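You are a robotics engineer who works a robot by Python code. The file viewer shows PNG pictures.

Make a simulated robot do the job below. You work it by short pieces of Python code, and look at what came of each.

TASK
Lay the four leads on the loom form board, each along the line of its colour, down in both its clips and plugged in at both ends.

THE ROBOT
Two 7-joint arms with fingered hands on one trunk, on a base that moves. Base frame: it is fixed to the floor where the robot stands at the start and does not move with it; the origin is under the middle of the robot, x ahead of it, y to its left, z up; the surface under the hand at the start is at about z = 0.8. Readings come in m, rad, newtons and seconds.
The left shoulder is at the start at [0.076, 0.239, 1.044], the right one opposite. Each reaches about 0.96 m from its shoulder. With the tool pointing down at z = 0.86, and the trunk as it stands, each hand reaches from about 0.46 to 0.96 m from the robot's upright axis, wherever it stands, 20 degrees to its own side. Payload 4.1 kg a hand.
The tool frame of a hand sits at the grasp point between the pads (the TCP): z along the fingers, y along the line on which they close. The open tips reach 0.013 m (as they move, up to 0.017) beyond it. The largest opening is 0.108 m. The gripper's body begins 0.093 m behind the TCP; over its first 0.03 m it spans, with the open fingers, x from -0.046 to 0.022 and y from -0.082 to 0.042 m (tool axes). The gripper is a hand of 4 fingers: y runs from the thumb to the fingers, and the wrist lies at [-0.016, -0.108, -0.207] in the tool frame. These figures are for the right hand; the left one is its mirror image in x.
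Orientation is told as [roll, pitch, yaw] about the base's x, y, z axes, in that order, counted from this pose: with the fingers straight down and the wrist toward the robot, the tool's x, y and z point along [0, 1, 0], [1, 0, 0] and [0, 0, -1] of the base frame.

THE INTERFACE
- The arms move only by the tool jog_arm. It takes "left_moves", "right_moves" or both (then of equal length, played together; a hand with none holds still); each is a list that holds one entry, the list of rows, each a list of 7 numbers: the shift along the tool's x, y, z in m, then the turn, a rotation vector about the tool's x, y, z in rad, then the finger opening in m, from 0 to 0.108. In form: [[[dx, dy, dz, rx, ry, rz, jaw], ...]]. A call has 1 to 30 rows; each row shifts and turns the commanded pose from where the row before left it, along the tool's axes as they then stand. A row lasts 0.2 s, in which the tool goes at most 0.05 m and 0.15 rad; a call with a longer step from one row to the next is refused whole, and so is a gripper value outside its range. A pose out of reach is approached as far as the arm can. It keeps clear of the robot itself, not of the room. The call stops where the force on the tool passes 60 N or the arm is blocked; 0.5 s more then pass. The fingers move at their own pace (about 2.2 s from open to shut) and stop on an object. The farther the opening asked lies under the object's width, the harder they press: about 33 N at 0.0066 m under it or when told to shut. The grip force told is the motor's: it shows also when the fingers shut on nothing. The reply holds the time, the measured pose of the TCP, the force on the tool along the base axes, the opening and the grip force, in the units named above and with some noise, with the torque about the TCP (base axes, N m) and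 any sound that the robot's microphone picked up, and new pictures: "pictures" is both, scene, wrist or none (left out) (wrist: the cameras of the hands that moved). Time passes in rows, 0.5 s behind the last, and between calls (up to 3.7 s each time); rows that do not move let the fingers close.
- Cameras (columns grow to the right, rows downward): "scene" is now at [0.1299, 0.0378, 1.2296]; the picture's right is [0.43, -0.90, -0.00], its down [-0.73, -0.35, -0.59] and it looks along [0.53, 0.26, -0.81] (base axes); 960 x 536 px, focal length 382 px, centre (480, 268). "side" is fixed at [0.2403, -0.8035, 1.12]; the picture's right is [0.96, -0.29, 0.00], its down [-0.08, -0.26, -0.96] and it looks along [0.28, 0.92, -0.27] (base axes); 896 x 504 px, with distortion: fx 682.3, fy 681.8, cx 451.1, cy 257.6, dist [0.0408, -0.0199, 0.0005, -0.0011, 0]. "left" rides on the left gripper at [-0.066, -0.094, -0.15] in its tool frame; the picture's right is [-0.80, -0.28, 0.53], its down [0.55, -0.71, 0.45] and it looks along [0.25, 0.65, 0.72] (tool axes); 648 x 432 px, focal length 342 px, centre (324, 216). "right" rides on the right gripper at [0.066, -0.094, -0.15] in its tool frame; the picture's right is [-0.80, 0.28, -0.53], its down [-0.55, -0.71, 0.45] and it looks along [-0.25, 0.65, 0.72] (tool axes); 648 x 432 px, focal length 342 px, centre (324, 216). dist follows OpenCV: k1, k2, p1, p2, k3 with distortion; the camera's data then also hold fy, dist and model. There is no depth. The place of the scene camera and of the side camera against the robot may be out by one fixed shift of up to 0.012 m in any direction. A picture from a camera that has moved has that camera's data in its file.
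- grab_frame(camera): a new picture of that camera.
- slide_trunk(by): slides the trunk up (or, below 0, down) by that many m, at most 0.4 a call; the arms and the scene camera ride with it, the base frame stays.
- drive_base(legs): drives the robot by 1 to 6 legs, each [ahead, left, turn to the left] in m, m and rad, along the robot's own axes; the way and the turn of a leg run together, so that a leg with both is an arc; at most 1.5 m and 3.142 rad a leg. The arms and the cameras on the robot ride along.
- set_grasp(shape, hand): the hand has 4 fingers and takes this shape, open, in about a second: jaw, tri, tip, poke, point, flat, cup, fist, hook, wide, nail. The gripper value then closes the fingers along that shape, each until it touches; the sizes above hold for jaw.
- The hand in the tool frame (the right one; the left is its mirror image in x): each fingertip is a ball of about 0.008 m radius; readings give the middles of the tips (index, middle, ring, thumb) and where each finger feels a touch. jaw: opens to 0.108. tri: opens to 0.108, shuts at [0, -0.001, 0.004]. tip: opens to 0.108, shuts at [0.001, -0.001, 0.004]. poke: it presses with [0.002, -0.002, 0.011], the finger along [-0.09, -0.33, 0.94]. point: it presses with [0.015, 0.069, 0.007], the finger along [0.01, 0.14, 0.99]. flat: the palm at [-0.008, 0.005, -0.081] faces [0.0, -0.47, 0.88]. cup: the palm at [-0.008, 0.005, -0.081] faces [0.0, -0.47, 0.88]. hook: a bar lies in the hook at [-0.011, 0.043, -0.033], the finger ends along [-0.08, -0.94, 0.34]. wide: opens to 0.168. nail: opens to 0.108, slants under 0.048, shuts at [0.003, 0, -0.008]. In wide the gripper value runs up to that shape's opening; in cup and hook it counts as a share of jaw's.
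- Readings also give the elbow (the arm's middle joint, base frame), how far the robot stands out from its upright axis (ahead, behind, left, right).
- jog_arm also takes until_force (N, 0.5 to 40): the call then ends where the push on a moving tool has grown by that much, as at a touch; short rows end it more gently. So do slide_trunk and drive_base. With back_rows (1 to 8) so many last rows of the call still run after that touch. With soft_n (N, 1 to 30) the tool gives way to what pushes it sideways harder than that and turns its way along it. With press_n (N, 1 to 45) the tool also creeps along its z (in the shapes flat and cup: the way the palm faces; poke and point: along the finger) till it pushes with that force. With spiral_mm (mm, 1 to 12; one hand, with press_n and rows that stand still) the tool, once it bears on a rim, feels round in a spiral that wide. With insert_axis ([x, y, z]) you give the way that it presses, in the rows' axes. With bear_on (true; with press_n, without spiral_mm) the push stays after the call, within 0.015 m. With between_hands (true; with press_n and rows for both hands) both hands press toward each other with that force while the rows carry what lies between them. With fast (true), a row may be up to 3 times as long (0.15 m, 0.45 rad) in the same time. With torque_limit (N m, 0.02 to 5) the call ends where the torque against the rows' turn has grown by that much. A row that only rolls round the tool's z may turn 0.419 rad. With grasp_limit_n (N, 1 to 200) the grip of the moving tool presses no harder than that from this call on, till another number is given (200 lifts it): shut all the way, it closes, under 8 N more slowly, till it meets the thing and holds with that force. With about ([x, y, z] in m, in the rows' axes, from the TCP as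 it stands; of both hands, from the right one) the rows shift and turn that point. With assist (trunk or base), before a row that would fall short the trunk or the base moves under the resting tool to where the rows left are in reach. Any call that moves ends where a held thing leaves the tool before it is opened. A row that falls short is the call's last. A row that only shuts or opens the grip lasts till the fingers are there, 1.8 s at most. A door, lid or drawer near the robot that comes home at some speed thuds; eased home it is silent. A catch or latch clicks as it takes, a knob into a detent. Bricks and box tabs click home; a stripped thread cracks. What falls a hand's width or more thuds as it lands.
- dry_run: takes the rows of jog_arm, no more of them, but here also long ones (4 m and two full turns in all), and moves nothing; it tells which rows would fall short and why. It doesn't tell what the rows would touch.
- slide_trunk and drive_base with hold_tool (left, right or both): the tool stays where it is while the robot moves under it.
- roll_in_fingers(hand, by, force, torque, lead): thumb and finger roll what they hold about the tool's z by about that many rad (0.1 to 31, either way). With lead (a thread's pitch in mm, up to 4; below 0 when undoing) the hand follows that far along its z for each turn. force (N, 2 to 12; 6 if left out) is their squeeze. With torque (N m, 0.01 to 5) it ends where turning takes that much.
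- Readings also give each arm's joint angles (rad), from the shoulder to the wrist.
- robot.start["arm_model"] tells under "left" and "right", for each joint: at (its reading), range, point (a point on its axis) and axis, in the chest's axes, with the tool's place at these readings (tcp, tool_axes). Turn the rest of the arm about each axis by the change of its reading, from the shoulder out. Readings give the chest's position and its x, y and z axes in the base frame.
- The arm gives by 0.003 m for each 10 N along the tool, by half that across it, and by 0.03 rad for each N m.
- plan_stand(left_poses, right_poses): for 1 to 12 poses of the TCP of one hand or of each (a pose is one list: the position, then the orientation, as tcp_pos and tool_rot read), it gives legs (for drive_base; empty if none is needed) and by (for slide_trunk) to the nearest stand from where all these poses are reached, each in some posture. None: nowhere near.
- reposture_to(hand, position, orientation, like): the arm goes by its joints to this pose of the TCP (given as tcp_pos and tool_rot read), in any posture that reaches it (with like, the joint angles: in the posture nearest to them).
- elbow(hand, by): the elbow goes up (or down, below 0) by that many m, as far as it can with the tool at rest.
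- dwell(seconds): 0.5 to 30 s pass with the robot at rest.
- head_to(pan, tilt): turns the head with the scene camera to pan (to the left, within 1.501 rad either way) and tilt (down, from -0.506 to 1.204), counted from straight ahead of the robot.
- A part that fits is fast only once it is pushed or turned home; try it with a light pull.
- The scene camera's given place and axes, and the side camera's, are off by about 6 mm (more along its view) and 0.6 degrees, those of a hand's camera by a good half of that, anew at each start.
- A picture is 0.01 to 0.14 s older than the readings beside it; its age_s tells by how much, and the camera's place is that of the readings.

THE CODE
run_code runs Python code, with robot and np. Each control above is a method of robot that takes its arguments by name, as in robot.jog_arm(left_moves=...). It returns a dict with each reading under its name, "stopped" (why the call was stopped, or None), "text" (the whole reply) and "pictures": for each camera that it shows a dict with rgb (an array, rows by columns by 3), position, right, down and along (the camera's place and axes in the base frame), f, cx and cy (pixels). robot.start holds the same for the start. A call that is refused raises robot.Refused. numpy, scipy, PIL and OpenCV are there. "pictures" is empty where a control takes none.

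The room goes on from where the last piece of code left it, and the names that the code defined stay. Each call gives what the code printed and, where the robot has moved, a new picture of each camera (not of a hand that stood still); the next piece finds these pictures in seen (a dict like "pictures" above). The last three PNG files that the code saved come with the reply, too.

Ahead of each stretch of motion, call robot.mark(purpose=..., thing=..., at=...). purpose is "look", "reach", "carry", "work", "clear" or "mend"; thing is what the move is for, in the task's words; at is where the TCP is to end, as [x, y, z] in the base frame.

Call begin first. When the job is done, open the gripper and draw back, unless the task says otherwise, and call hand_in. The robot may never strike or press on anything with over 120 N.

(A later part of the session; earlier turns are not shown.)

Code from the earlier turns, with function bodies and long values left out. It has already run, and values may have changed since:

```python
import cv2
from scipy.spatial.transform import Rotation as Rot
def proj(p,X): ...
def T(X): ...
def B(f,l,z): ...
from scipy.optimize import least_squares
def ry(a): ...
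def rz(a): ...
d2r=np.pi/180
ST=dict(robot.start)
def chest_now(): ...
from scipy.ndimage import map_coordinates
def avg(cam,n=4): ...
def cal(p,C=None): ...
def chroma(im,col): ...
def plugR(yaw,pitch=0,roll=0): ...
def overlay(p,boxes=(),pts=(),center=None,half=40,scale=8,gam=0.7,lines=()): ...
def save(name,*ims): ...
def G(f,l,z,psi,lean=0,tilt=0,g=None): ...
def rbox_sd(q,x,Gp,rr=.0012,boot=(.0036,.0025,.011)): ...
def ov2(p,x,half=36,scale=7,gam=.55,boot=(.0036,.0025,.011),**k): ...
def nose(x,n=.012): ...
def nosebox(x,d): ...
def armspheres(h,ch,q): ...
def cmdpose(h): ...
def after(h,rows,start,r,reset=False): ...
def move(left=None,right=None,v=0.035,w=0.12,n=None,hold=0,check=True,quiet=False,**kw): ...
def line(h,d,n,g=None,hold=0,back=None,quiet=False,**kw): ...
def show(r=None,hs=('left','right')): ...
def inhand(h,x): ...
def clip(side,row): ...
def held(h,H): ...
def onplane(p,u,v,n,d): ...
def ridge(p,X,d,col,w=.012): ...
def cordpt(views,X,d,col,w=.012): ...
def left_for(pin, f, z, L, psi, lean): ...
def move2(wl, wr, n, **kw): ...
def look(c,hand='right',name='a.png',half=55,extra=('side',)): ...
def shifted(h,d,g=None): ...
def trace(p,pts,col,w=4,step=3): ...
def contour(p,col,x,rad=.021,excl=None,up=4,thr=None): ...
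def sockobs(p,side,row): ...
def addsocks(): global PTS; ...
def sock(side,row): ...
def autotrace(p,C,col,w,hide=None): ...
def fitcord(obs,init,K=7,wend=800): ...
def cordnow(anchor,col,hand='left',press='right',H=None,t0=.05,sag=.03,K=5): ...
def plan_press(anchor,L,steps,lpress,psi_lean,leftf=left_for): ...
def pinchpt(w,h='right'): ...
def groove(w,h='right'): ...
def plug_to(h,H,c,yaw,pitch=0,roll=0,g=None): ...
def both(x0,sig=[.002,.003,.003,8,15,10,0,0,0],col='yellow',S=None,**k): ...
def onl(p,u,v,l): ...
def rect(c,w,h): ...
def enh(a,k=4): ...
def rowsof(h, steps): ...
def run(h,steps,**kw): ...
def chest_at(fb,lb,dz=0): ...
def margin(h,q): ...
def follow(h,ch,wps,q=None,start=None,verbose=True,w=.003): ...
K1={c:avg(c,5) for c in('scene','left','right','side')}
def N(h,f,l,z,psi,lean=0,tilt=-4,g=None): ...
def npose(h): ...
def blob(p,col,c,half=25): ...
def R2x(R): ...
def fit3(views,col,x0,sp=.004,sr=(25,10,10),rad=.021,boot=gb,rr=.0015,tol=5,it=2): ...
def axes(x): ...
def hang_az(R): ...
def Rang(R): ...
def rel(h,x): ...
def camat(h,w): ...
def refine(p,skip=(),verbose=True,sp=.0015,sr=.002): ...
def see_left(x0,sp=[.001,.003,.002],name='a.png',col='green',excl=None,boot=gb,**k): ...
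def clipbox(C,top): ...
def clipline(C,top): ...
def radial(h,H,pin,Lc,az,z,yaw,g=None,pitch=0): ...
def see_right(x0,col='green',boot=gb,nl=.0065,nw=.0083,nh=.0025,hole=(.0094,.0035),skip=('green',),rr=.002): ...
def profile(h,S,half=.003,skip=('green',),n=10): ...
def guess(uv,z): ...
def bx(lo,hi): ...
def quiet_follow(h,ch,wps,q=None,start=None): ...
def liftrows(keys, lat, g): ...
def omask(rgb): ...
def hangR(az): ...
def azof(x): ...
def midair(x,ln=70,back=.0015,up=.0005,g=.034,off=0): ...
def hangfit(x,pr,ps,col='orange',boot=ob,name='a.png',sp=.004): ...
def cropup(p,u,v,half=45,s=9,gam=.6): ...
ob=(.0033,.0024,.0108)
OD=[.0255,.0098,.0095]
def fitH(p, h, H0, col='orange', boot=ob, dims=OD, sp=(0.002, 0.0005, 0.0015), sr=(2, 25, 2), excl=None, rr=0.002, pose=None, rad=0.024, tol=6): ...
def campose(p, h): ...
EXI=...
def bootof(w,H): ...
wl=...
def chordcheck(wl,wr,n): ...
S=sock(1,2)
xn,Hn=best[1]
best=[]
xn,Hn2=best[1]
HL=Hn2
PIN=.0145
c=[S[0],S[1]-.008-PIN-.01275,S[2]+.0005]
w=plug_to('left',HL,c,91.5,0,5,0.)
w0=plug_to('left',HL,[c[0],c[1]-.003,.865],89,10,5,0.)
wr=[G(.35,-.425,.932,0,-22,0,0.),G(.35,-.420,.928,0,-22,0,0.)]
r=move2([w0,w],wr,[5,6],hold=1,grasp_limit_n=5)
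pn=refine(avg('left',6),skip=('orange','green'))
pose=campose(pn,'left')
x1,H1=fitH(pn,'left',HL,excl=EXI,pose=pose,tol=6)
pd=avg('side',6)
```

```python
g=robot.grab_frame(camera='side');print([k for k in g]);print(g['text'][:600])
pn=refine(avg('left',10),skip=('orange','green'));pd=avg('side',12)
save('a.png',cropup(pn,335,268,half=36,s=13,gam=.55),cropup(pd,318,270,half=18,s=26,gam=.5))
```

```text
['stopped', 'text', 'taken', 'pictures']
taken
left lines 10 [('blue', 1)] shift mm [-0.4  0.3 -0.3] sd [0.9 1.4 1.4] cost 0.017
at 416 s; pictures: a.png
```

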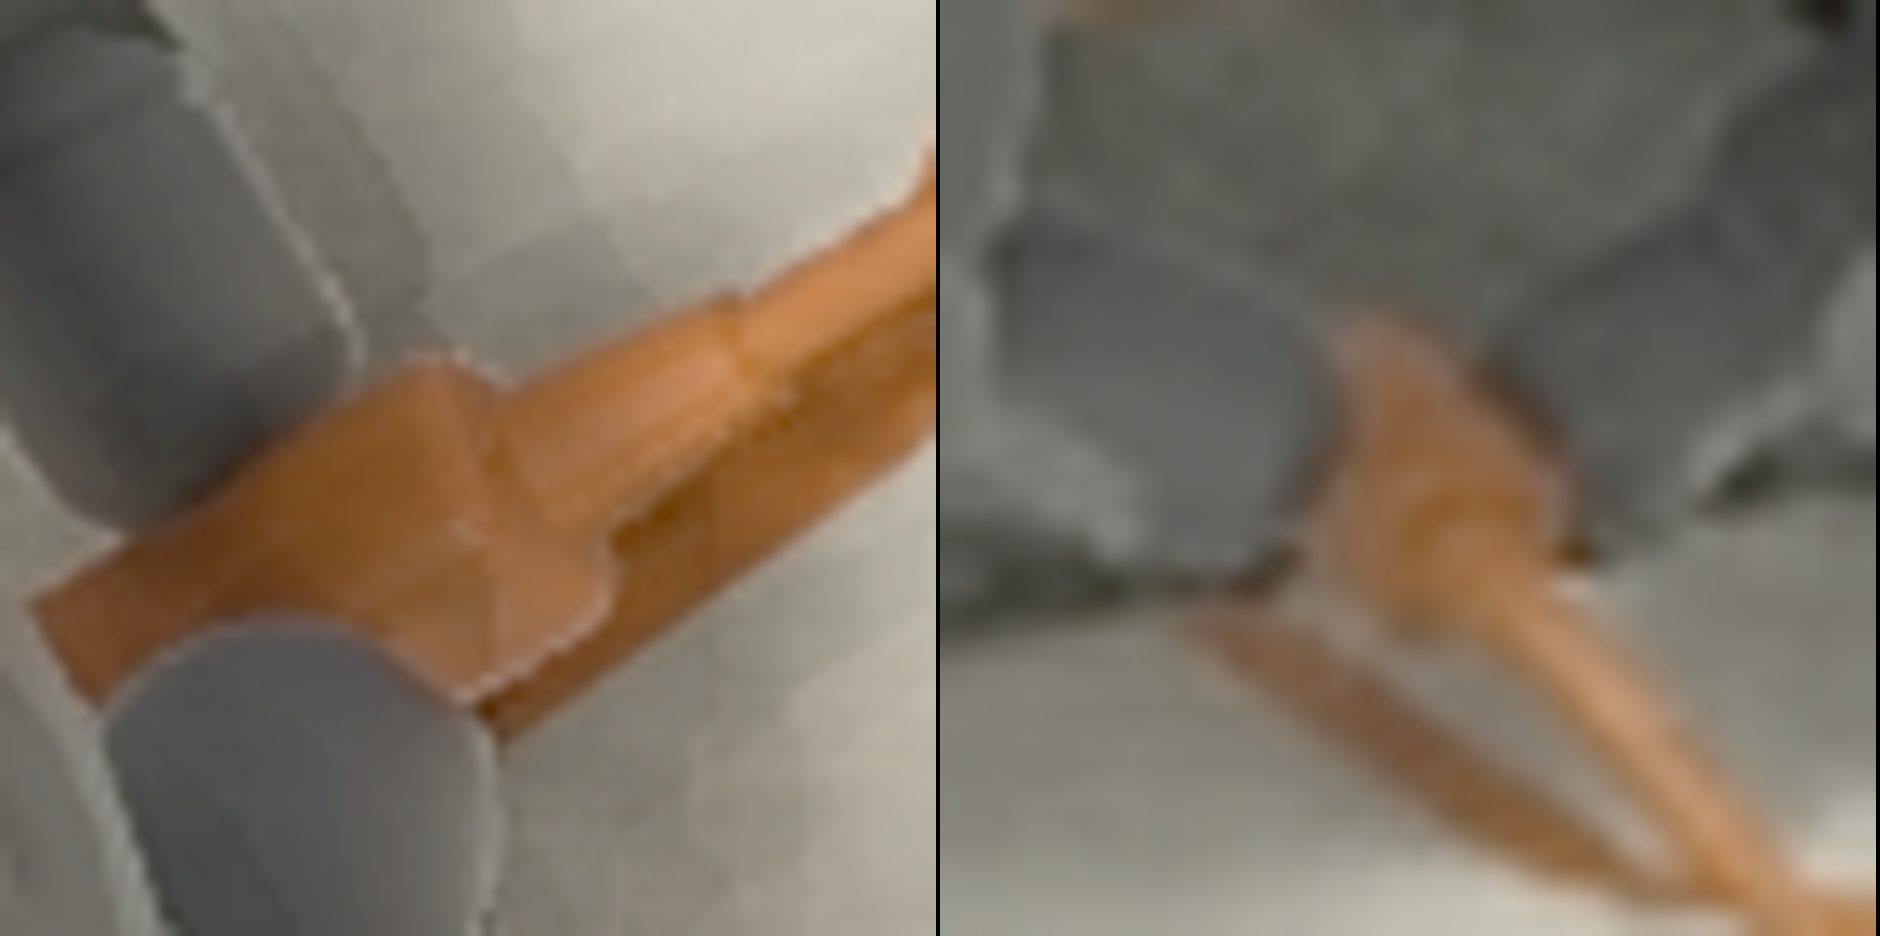

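```python
def px(pts,u0,v0,s,dx=0): a=np.array(pts,float)-[dx,0];return (a+.5)/s-.5+[u0,v0]
man=px([(625,520),(660,487),(700,455),(735,428),(613,565),(612,595),(590,622),(550,650),(510,680),(475,698),(45,602),(80,578),(115,555)],299,232,13)
sidep=px([(1318,530),(1335,580),(1400,632),(1440,632),(1572,520),(1548,445),(1485,378),(1425,322),(1385,306)],300,252,26,dx=940)
sideboot=px([(1465,545)],300,252,26,dx=940)[0]
def fitJ(pn,pd,Gl,Gs,h,H0,sp,sr,extra=None,boot=ob,dims=OD,rr=.002,ws=.35,so=.6):
    P,R=campose(pn,h);c0=P+R@H0[0];R0_=R@H0[1];sp=np.array(sp);sr=np.array(sr)*d2r;q=cal(pn);qs=cal(pd)
    mk=lambda y:np.r_[T(c0+R0_@(y[:3]*sp)),R2x(R0_@Rot.from_rotvec(y[3:6]*sr).as_matrix()),dims]
    def f(y):
        x=mk(y);r=rbox_sd(q,x,Gl,rr,boot)/.5;out=[np.sign(r)*np.sqrt(np.log1p(r*r))*.5,y]
        if Gs is not None: out.append(rbox_sd(qs,x,Gs+y[6:8]*so,rr,boot)/ws*.8)
        if extra: out.append(extra(x,qs,y[6:8]*so))
        return np.concatenate(out)
    s=least_squares(f,np.full(8,1e-3),max_nfev=60);y=s.x;x=mk(y);C_=np.linalg.inv(s.jac.T@s.jac)
    Jn=np.array([(nose(mk(y+e*1e-3),PIN)-nose(x,PIN))/1e-3 for e in np.eye(8)]).T
    print(np.round(x[:6],4),'pin',nose(x,PIN),'sd',np.round(np.sqrt(np.diag(Jn@C_@Jn.T))*1e3,1),'y',np.round(y,1),'cost',round(s.cost,1))
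    return x,(R.T@(B(*x[:3])-P),R.T@plugR(*x[3:6]))
Ga=contour(pn,'orange',x1,.024,EXI);Ga=Ga[np.abs(rbox_sd(cal(pn),x1,Ga,.002,ob))<1.5];Gl=np.vstack([Ga,man,man])
ex=lambda x,qs,o:(proj(qs,B(*x[:3])-plugR(*x[3:6])[:,0]*.0135)-sideboot-o)/.4
Hy=(H1[0],H1[1]@rz(-1.7*d2r));print(H1[1][:,0],Hy[1][:,0])
for H_,gs,e in((H1,None,None),(Hy,None,None),(Hy,sidep,ex)):
    x2,H2=fitJ(pn,pd,Gl,gs,'left',H_,(.002,.0006,.001),(5,15,1.5),e);print(H2[1][:,0]);rel('left',x2)
pn['cont']=Gl;pd['cont']=sidep
save('a.png',ov2(pn,x2,half=45,scale=10,gam=.6,boot=ob),ov2(pd,x2,half=18,scale=25,gam=.5,boot=ob,pts=[B(*S),B(*nose(x2,PIN))]))
```

```text
[ 0.9996  0.0081 -0.028 ] [ 0.9989  0.0378 -0.0272]
[ 0.3475  0.0431  0.8289 90.023   8.848   5.9325] pin [0.3475 0.0701 0.8331] sd [0.7 0.4 1.3] y [-0.2  0.4 -0.2  0.1  0.1 -0.1  0.   0. ] cost 3.9
[0.9999 0.0103 0.0038]
plug centre from the tips (nose, side, up) mm [ 0.9  0.  -4.6] tip line in plug axes [-0.07 -1.   -0.04]
[ 0.3475  0.043   0.8289 88.6119  6.3583  6.1139] pin [0.3482 0.07   0.8319] sd [0.7 0.4 1.3] y [-0.2  0.4 -0.2  0.1  0.3 -0.1  0.   0. ] cost 3.8
[0.9983 0.0376 0.0455]
plug centre from the tips (nose, side, up) mm [ 0.9  0.  -4.6] tip line in plug axes [-0.04 -1.   -0.04]
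[ 0.3473  0.0427  0.8294 88.1552  6.1749  4.6485] pin [0.3482 0.0698 0.8323] sd [0.6 0.4 1. ] y [-0.3  0.8  0.3 -0.2  0.3 -0.4 -0.1  1.2] cost 11.1
[0.9978 0.0457 0.0481]
plug centre from the tips (nose, side, up) mm [ 0.7  0.4 -4.1] tip line in plug axes [-0.03 -1.   -0.07]
at 416 s; pictures: a.png
```

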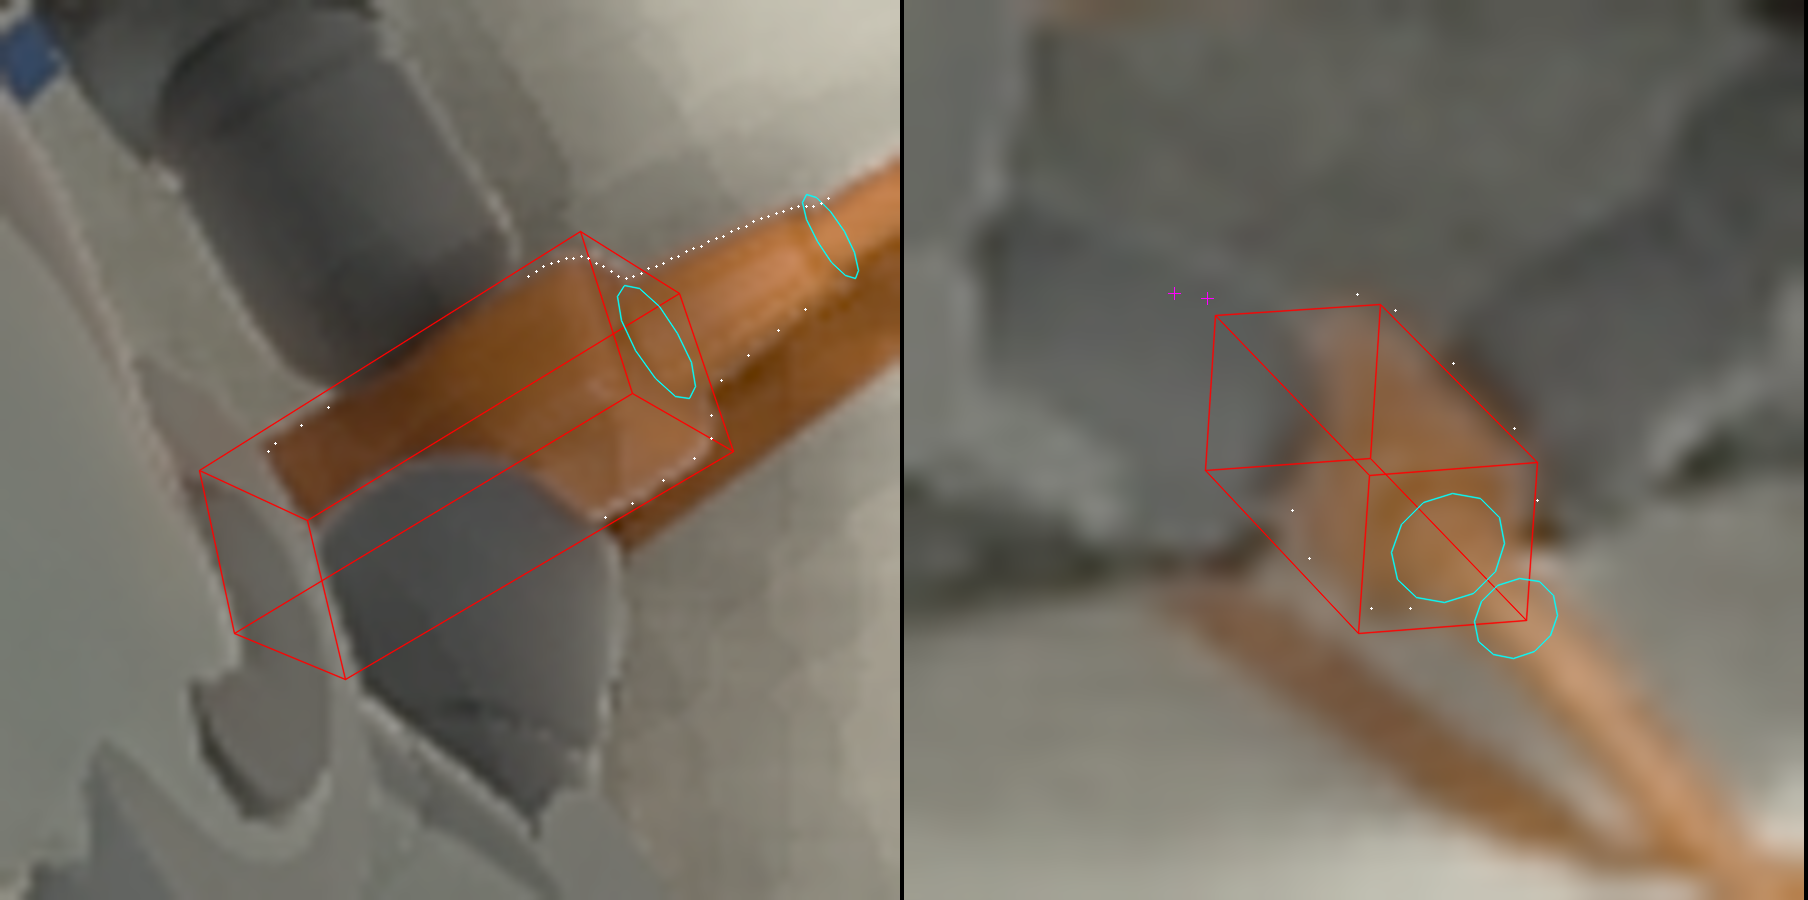

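```python
def correct(h,x,tip_to,dyaw=0,dpitch=0,n=PIN,g=0.):
    # the command pose, turned about the pin's tip and shifted so that the tip goes to tip_to
    P,R=cmdpose(h);t=B(*nose(x,n));Q=plugR(x[3]+dyaw,x[4]+dpitch,0)@plugR(x[3],x[4],0).T
    return (B(*tip_to)+Q@(P-t),Q@R,g)
robot.mark(purpose='work',thing='orange lead',at=list(map(float,B(S[0],.066,.83))))
w=correct('left',x2,[S[0],S[1]-.003,S[2]],dyaw=1.8);print(T(w[0]-cmdpose('left')[0]))
r=move(left=[w],n=4,hold=1,grasp_limit_n=8);print(r.get('left_touch'),ST['left_fingertips'])
def seeL(H,sr=(3,10,1),sp=(.0015,.0004,.0007),col='orange',boot=ob,dims=OD,skip=('orange','green')):
    pn=refine(avg('left',8),skip=skip);pose=campose(pn,'left');x1,H1=fitH(pn,'left',H,col=col,boot=boot,dims=dims,excl=EXI,pose=pose,tol=3,sr=sr,sp=sp)
    print(np.round(x1[:6],4),'pin',nose(x1,PIN),'front',nose(x1,0));pd=avg('side',8)
    save('a.png',ov2(pn,x1,half=45,scale=10,gam=.6,boot=boot),ov2(pd,x1,half=18,scale=25,gam=.5,boot=boot,pts=[B(*S),B(*nose(x1,PIN))]));return x1,H1,pn,pd
x3,H3,pn3,pd3=seeL(H2)
```

```text
[ 0.002   0.0061 -0.0022]
{'left_touch': [[-0.0026, 0.0044, -0.0082], None, None, [-0.0026, -0.0063, -0.0088]], 'right_touch': [[0.0007, 0.0064, 0.0041], None, None, [0.001, -0.0039, 0.0045]]}
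left G [0.3504 0.053  0.8224] [ 3.5  9.3 -7.8] F [-0.1  0.  -0.5] w 0.0064 gf 8.2 q [ 0.85  0.61 -1.48  1.82  0.31 -1.44  1.57] elb [0.14 0.34 1.12]
[[-0.0026, 0.0044, -0.0082], None, None, [-0.0026, -0.0063, -0.0088]] [[-0.0032, 0.0106, -0.0078], [0.009, -0.0026, -0.0634], [0.0267, -0.0047, -0.0707], [-0.0024, -0.0121, -0.0085]]
left lines 9 [('blue', 1)] shift mm [-0.  0. -0.] sd [0.9 1.4 1.4] cost 0.011
shift mm [-0.3 -0.1  0.1] turn deg [ 0.1  1.7 -0. ] sd [0.3 0.3 0.5 2.9 1.9 1. ] cost 0.045
[ 0.3497  0.0477  0.8289 89.8242  4.5385  4.8008] pin [0.3497 0.0749 0.8311] front [0.3497 0.0604 0.8299]
at 417 s; pictures: scene, left, side, a.png
```

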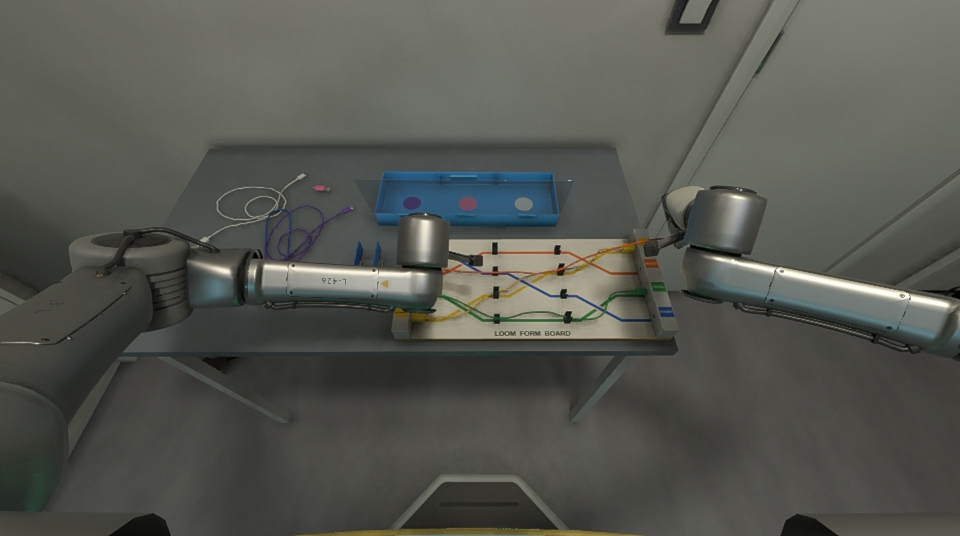

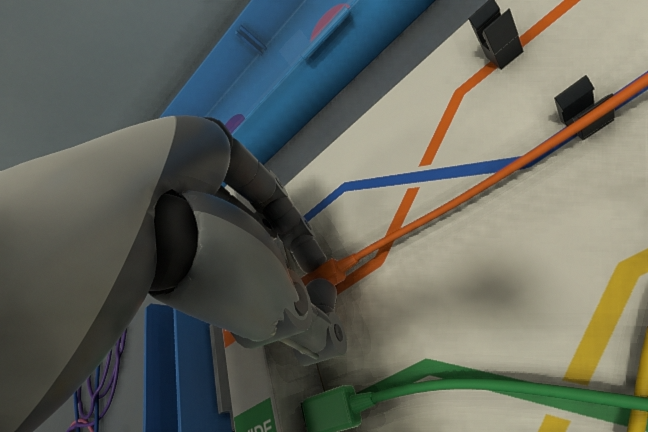

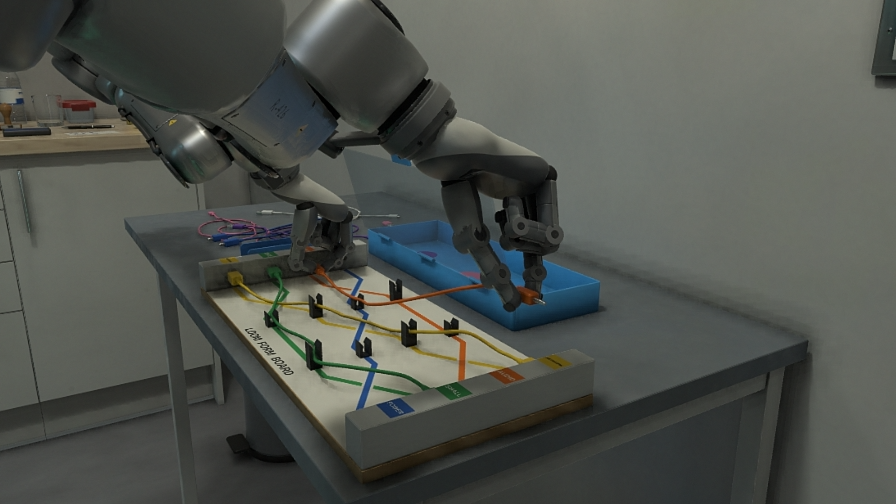

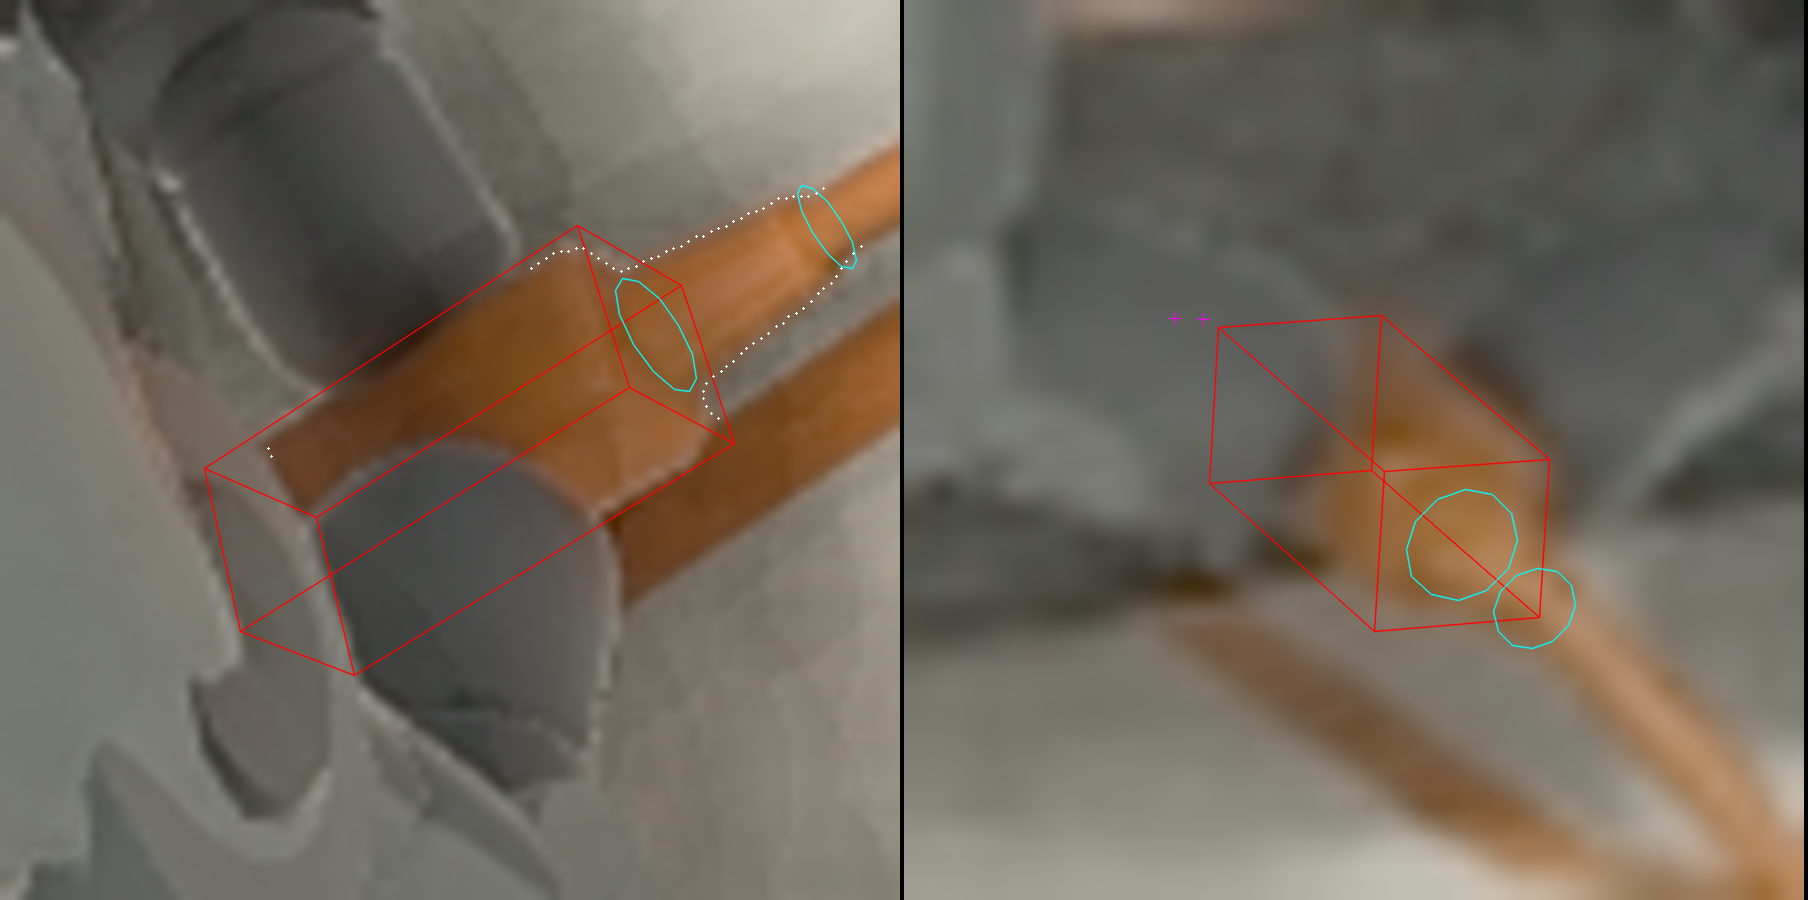

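```python
def holecen(p,X,r=3):
    uv=proj(cal(p),B(*X));u,v=int(round(uv[0])),int(round(uv[1]));a=p['rgb'][v-r:v+r+1,u-r:u+r+1].astype(float).mean(2);bg=np.median(np.r_[a[0],a[-1],a[:,0],a[:,-1]])
    w=np.maximum(0,bg-a-.25*(bg-a.min()));yy,xx=np.mgrid[v-r:v+r+1,u-r:u+r+1];return np.round(np.array([(w*xx).sum(),(w*yy).sum()])/w.sum()-uv,2),round(bg-a.min())
for nm,p in(('K1',K1['side']),):
    print(nm,[holecen(p,sock(1,i)) for i in(2,3)])
print([holecen(K1['right'],sock(1,i),6) for i in(2,3)])
def ocen(p,c,half=9):
    u,v=int(c[0]),int(c[1]);a=chroma(p['rgb'][v-half:v+half,u-half:u+half],'orange');return a
for p,x in((pd,x2),(pd3,x3)):
    uv=proj(cal(p),B(*x[:3])-plugR(*x[3:6])[:,0]*.0135);print(uv)
save('a.png',cropup(pd,318,270,half=18,s=24,gam=.5),cropup(pd3,318,270,half=18,s=24,gam=.5))
save('b.png',overlay(K1['side'],center=B(*S),half=45,scale=12,pts=[B(*sock(1,2)),B(*sock(1,3))]))
```

```text
K1 [(array([-0.  ,  0.02]), 56), (array([0.04, 0.03]), 62)]
Traceback (most recent call last):
  File "code183", line 6, in <module>
    print([holecen(K1['right'],sock(1,i),6) for i in(2,3)])
           ~~~~~~~^^^^^^^^^^^^^^^^^^^^^^^^^
  File "code183", line 2, in holecen
    uv=proj(cal(p),B(*X));u,v=int(round(uv[0])),int(round(uv[1]));a=p['rgb'][v-r:v+r+1,u-r:u+r+1].astype(float).mean(2);bg=np.median(np.r_[a[0],a[-1],a[:,0],a[:,-1]])
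                                                                                                                                                      ~^^^^^
IndexError: index 0 is out of bounds for axis 1 with size 0
at 417 s; pictures: none, as the robot has not moved
```

```python
for p,x in((pd,x2),(pd3,x3)):
    uv=proj(cal(p),B(*x[:3])-plugR(*x[3:6])[:,0]*.0135);print(uv,(uv-[300,252]+.5)*24)
save('a.png',cropup(pd,318,270,half=18,s=24,gam=.5),cropup(pd3,318,270,half=18,s=24,gam=.5))
def chim(p): 
    a=chroma(p['rgb'][252:288,300:336],'orange').astype(np.float32);a=cv2.resize(a,None,fx=24,fy=24,interpolation=cv2.INTER_CUBIC);return cv2.applyColorMap(np.clip(a/1.0*255,0,255).astype(np.uint8),cv2.COLORMAP_TURBO)[...,::-1].copy()
save('b.png',chim(pd),chim(pd3))
```

```text
[320.4655 273.62  ] [503.1727 530.8808]
[321.0161 272.474 ] [516.3864 503.3756]
at 417 s; pictures: a.png, b.png
```

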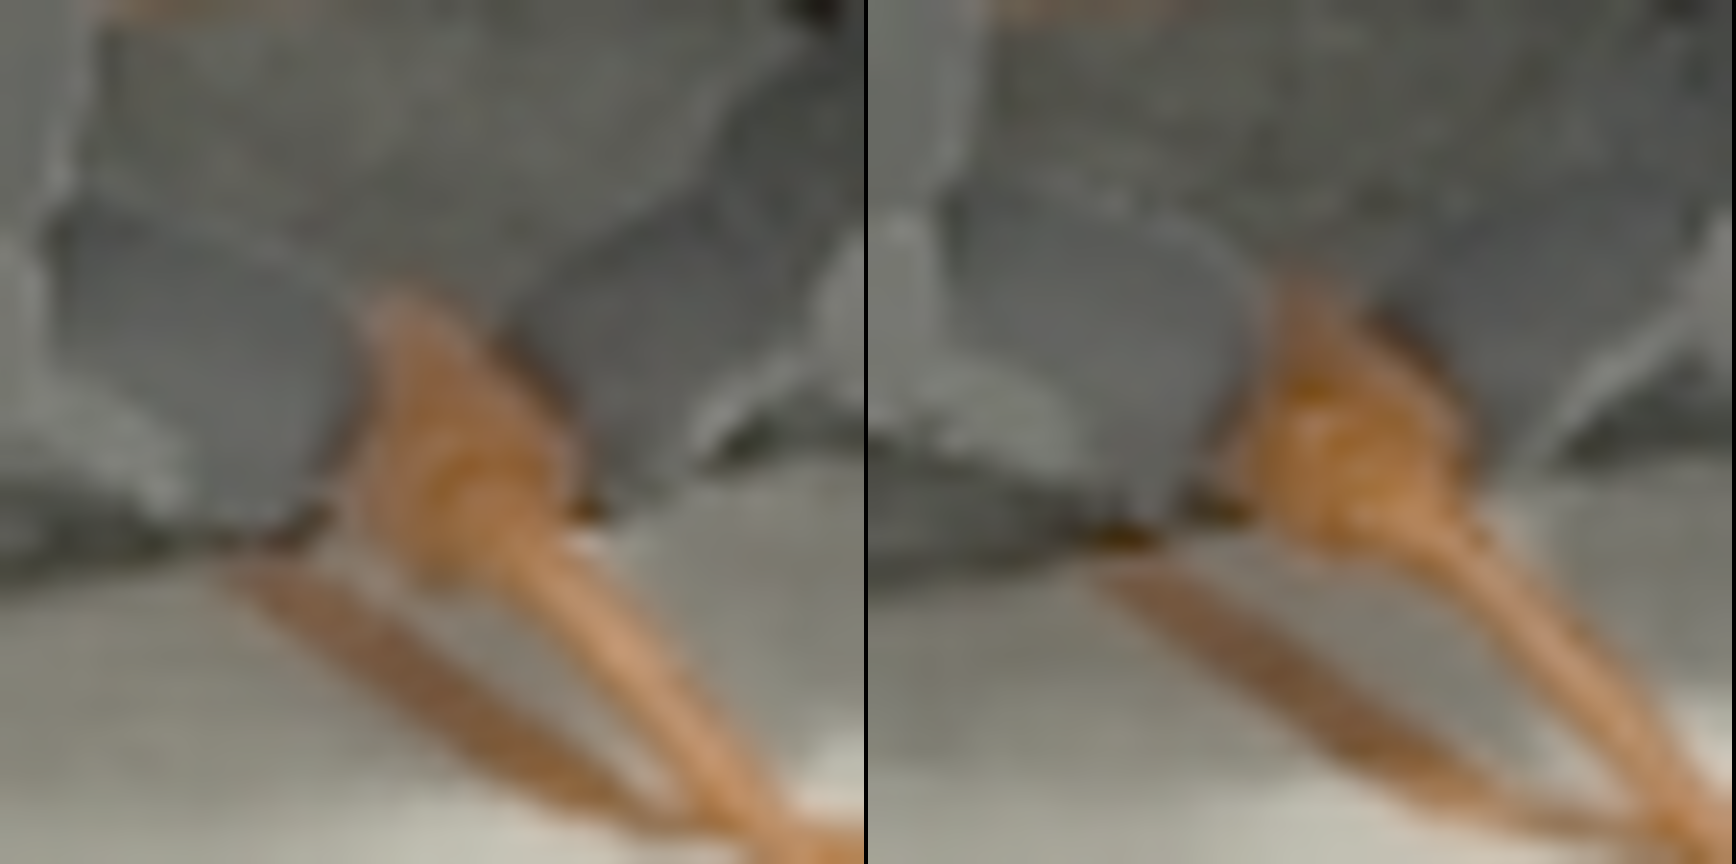

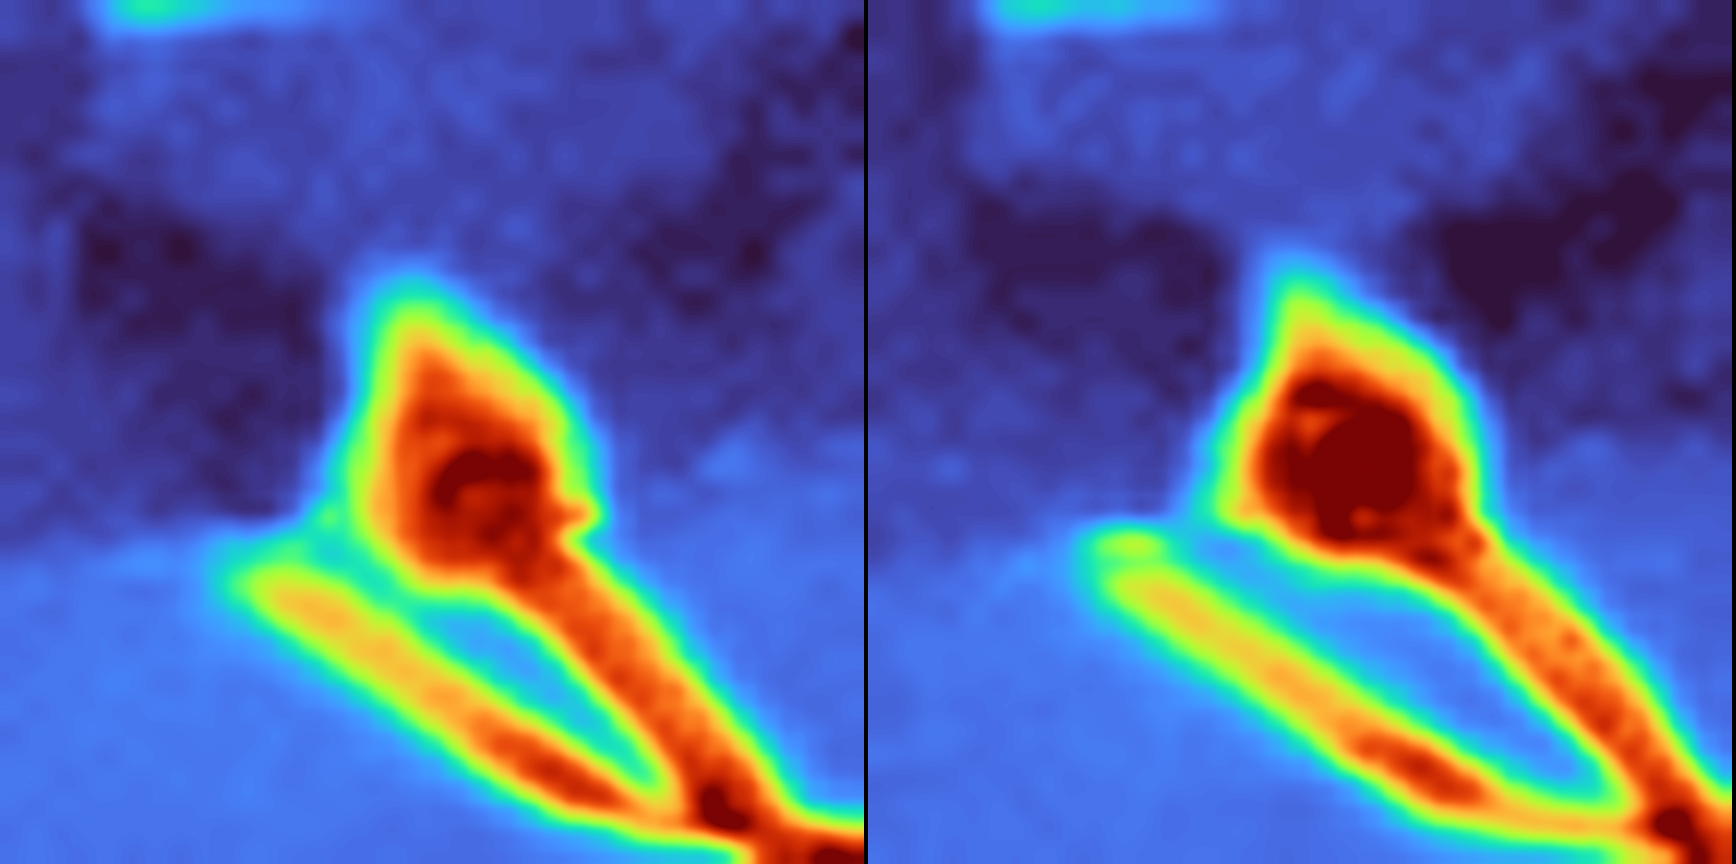

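```python
r=line('left',(.0002,.002,-.0023),3,hold=1)
x4,H4,pn4,pd4=seeL(H3)
uv=proj(cal(pd4),B(*x4[:3])-plugR(*x4[3:6])[:,0]*.0135);print((uv-[300,252]+.5)*24)
save('b.png',cropup(pd3,318,270,half=18,s=24,gam=.5),cropup(pd4,318,270,half=18,s=24,gam=.5))
def regshift(p1,p2,box=(296,258,332,276)):
    u0,v0,u1,v1=box;a=p1['rgb'].astype(float);b=p2['rgb'].astype(float);yy,xx=np.mgrid[v0:v1,u0:u1]
    f=lambda s:np.concatenate([(map_coordinates(b[...,k],[yy+s[1],xx+s[0]],order=3)*s[2]-a[yy,xx,k]).ravel() for k in range(3)])
    return least_squares(f,[.1,.1,1.],loss='soft_l1',f_scale=4,diff_step=None,x_scale=[1,1,.1]).x
print(regshift(pd,pd3),regshift(pd3,pd4))
```

```text
{'left_touch': [[-0.0033, 0.0054, -0.0083], None, None, [-0.0018, -0.0062, -0.009]], 'right_touch': [[0.001, 0.0061, 0.0035], None, None, [0.0009, -0.0045, 0.0041]]}
left G [0.3498 0.056  0.8194] [ 3.5  9.3 -7.8] F [-0.9  0.1  0. ] w 0.0064 gf 8.2 q [ 0.84  0.61 -1.48  1.82  0.31 -1.43  1.57] elb [0.14 0.34 1.11]
left lines 12 [('blue', 1), ('blue', 2)] shift mm [1.  0.3 0.5] sd [0.8 0.8 1.3] cost 0.029
shift mm [-0.3  0.   0.1] turn deg [-0.3  0.6 -0. ] sd [0.4 0.3 0.5 2.9 2.  1. ] cost 0.071
[ 0.3506  0.0513  0.8263 89.7951  4.0205  4.5249] pin [0.3507 0.0784 0.8282] front [0.3507 0.064  0.8272]
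[511.0564 525.7777]
[ 0.9028 -1.1207  1.0199] [-0.5571  1.3542  1.0019]
at 418 s; pictures: scene, side, a.png, b.png
```

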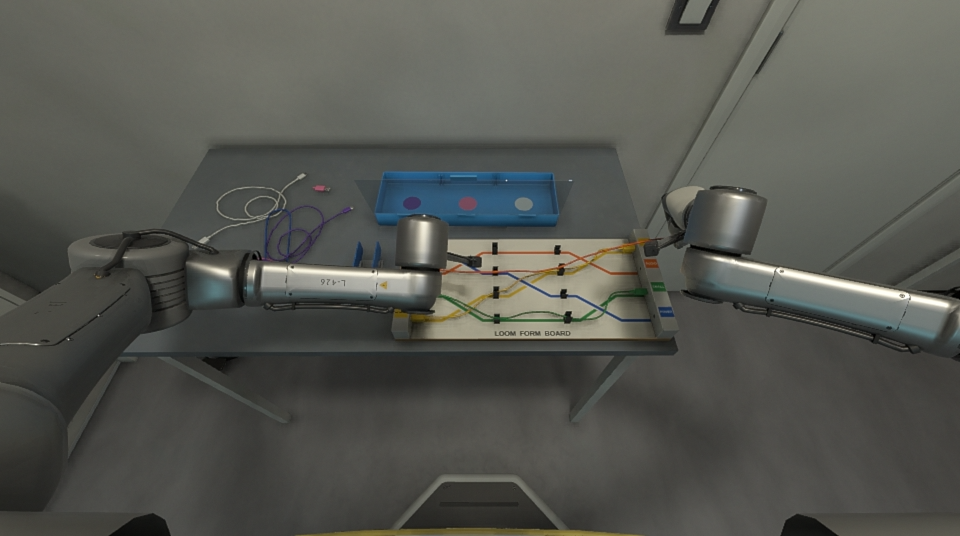

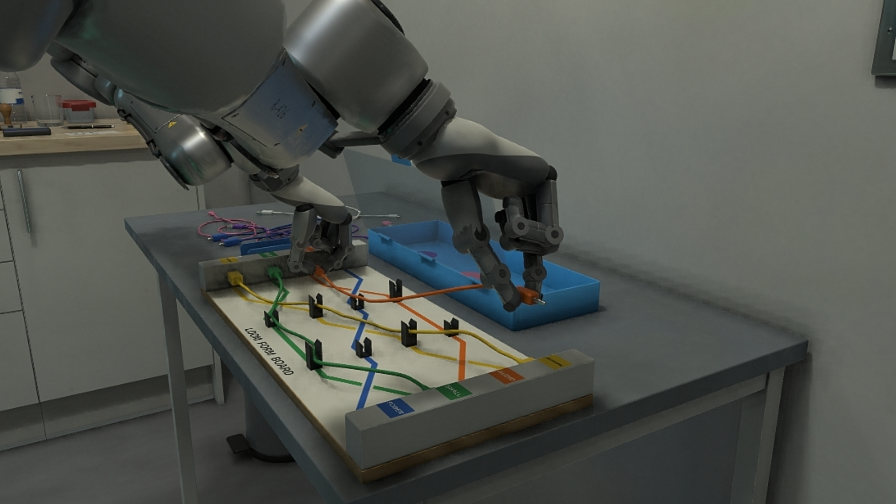

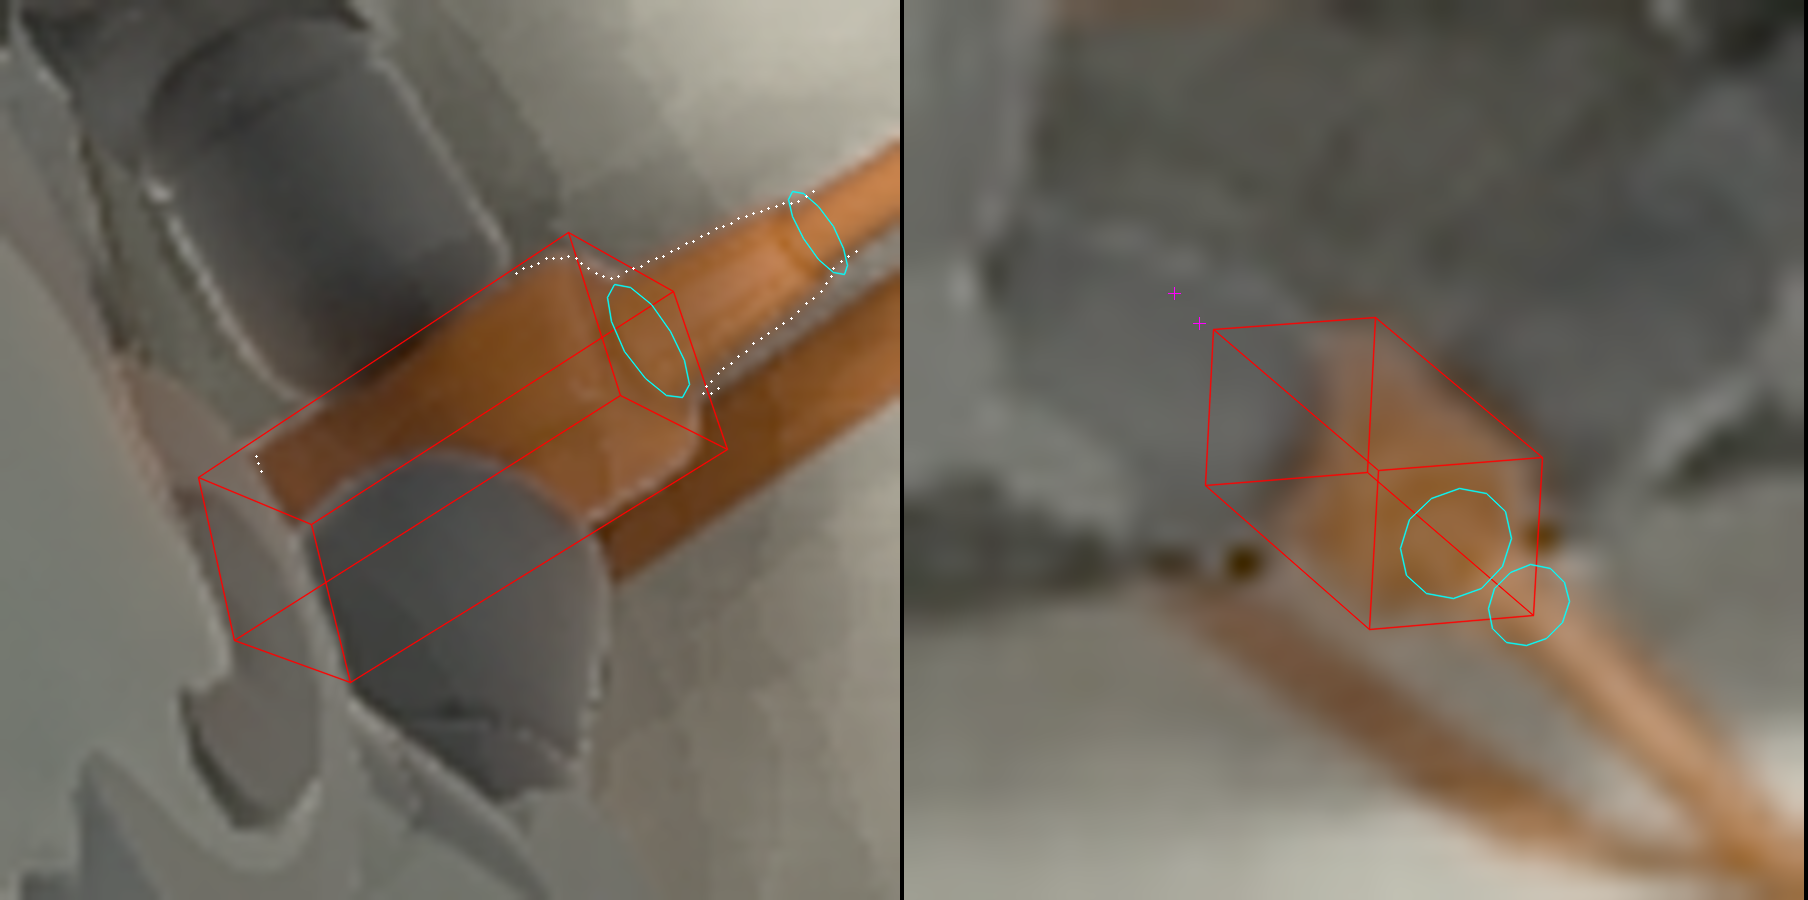

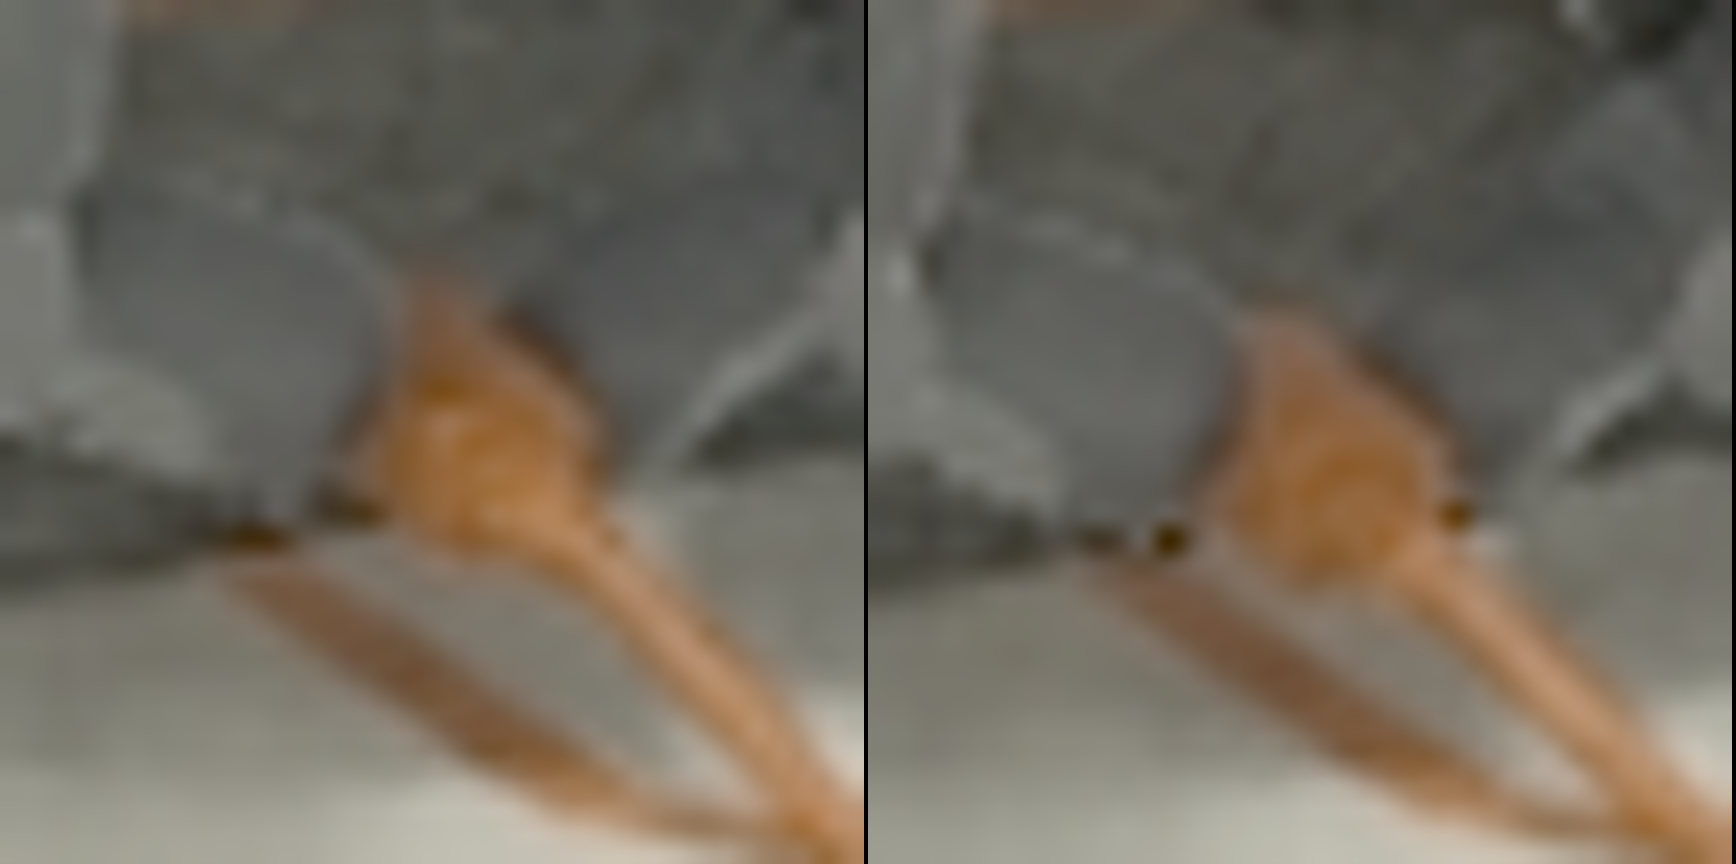

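```python
st0=npose('left')
r=run('left',[((0,.0008,.0006),0.)]+[((0,.0012,.0001),0.)]*3+[((0,.0015,.0003),0.)]*5,until_force=2.2);print(npose('left')-st0,r.get('left_touch'))
x5,H5,pn5,pd5=seeL(H4);print(regshift(pd4,pd5))
```

```text
STOPPED stopped in row 7 (left hand): the force on the tool changed by as much as was asked; the comman
{'left_touch': [[-0.0031, 0.0046, -0.0072], None, None, [-0.0011, -0.0061, -0.0082]], 'right_touch': [[0.0009, 0.0058, 0.0047], None, None, [0.001, -0.0048, 0.0039]]}
left G [0.35   0.0594 0.8199] [ 3.6  9.5 -7.8] F [-1.1 -1.1  1.1] w 0.0066 gf 8.0 q [ 0.85  0.63 -1.48  1.83  0.31 -1.43  1.58] elb [0.14 0.35 1.11]
[0.0002 0.0033 0.0005] [[-0.0031, 0.0046, -0.0072], None, None, [-0.0011, -0.0061, -0.0082]]
left lines 10 [('blue', 0), ('blue', 1)] shift mm [-0.7  0.1 -0.5] sd [0.9 1.  1.2] cost 0.023
shift mm [-0.5 -0.   0.1] turn deg [-0.5  1.7 -0. ] sd [0.4 0.3 0.5 2.9 1.9 1. ] cost 0.073
[ 0.3492  0.0551  0.828  89.971   2.3592  4.1516] pin [0.3492 0.0824 0.8291] front [0.3492 0.0679 0.8285]
[-1.8809 -1.6656  1.0036]
at 420 s; pictures: scene, left, side, a.png
```

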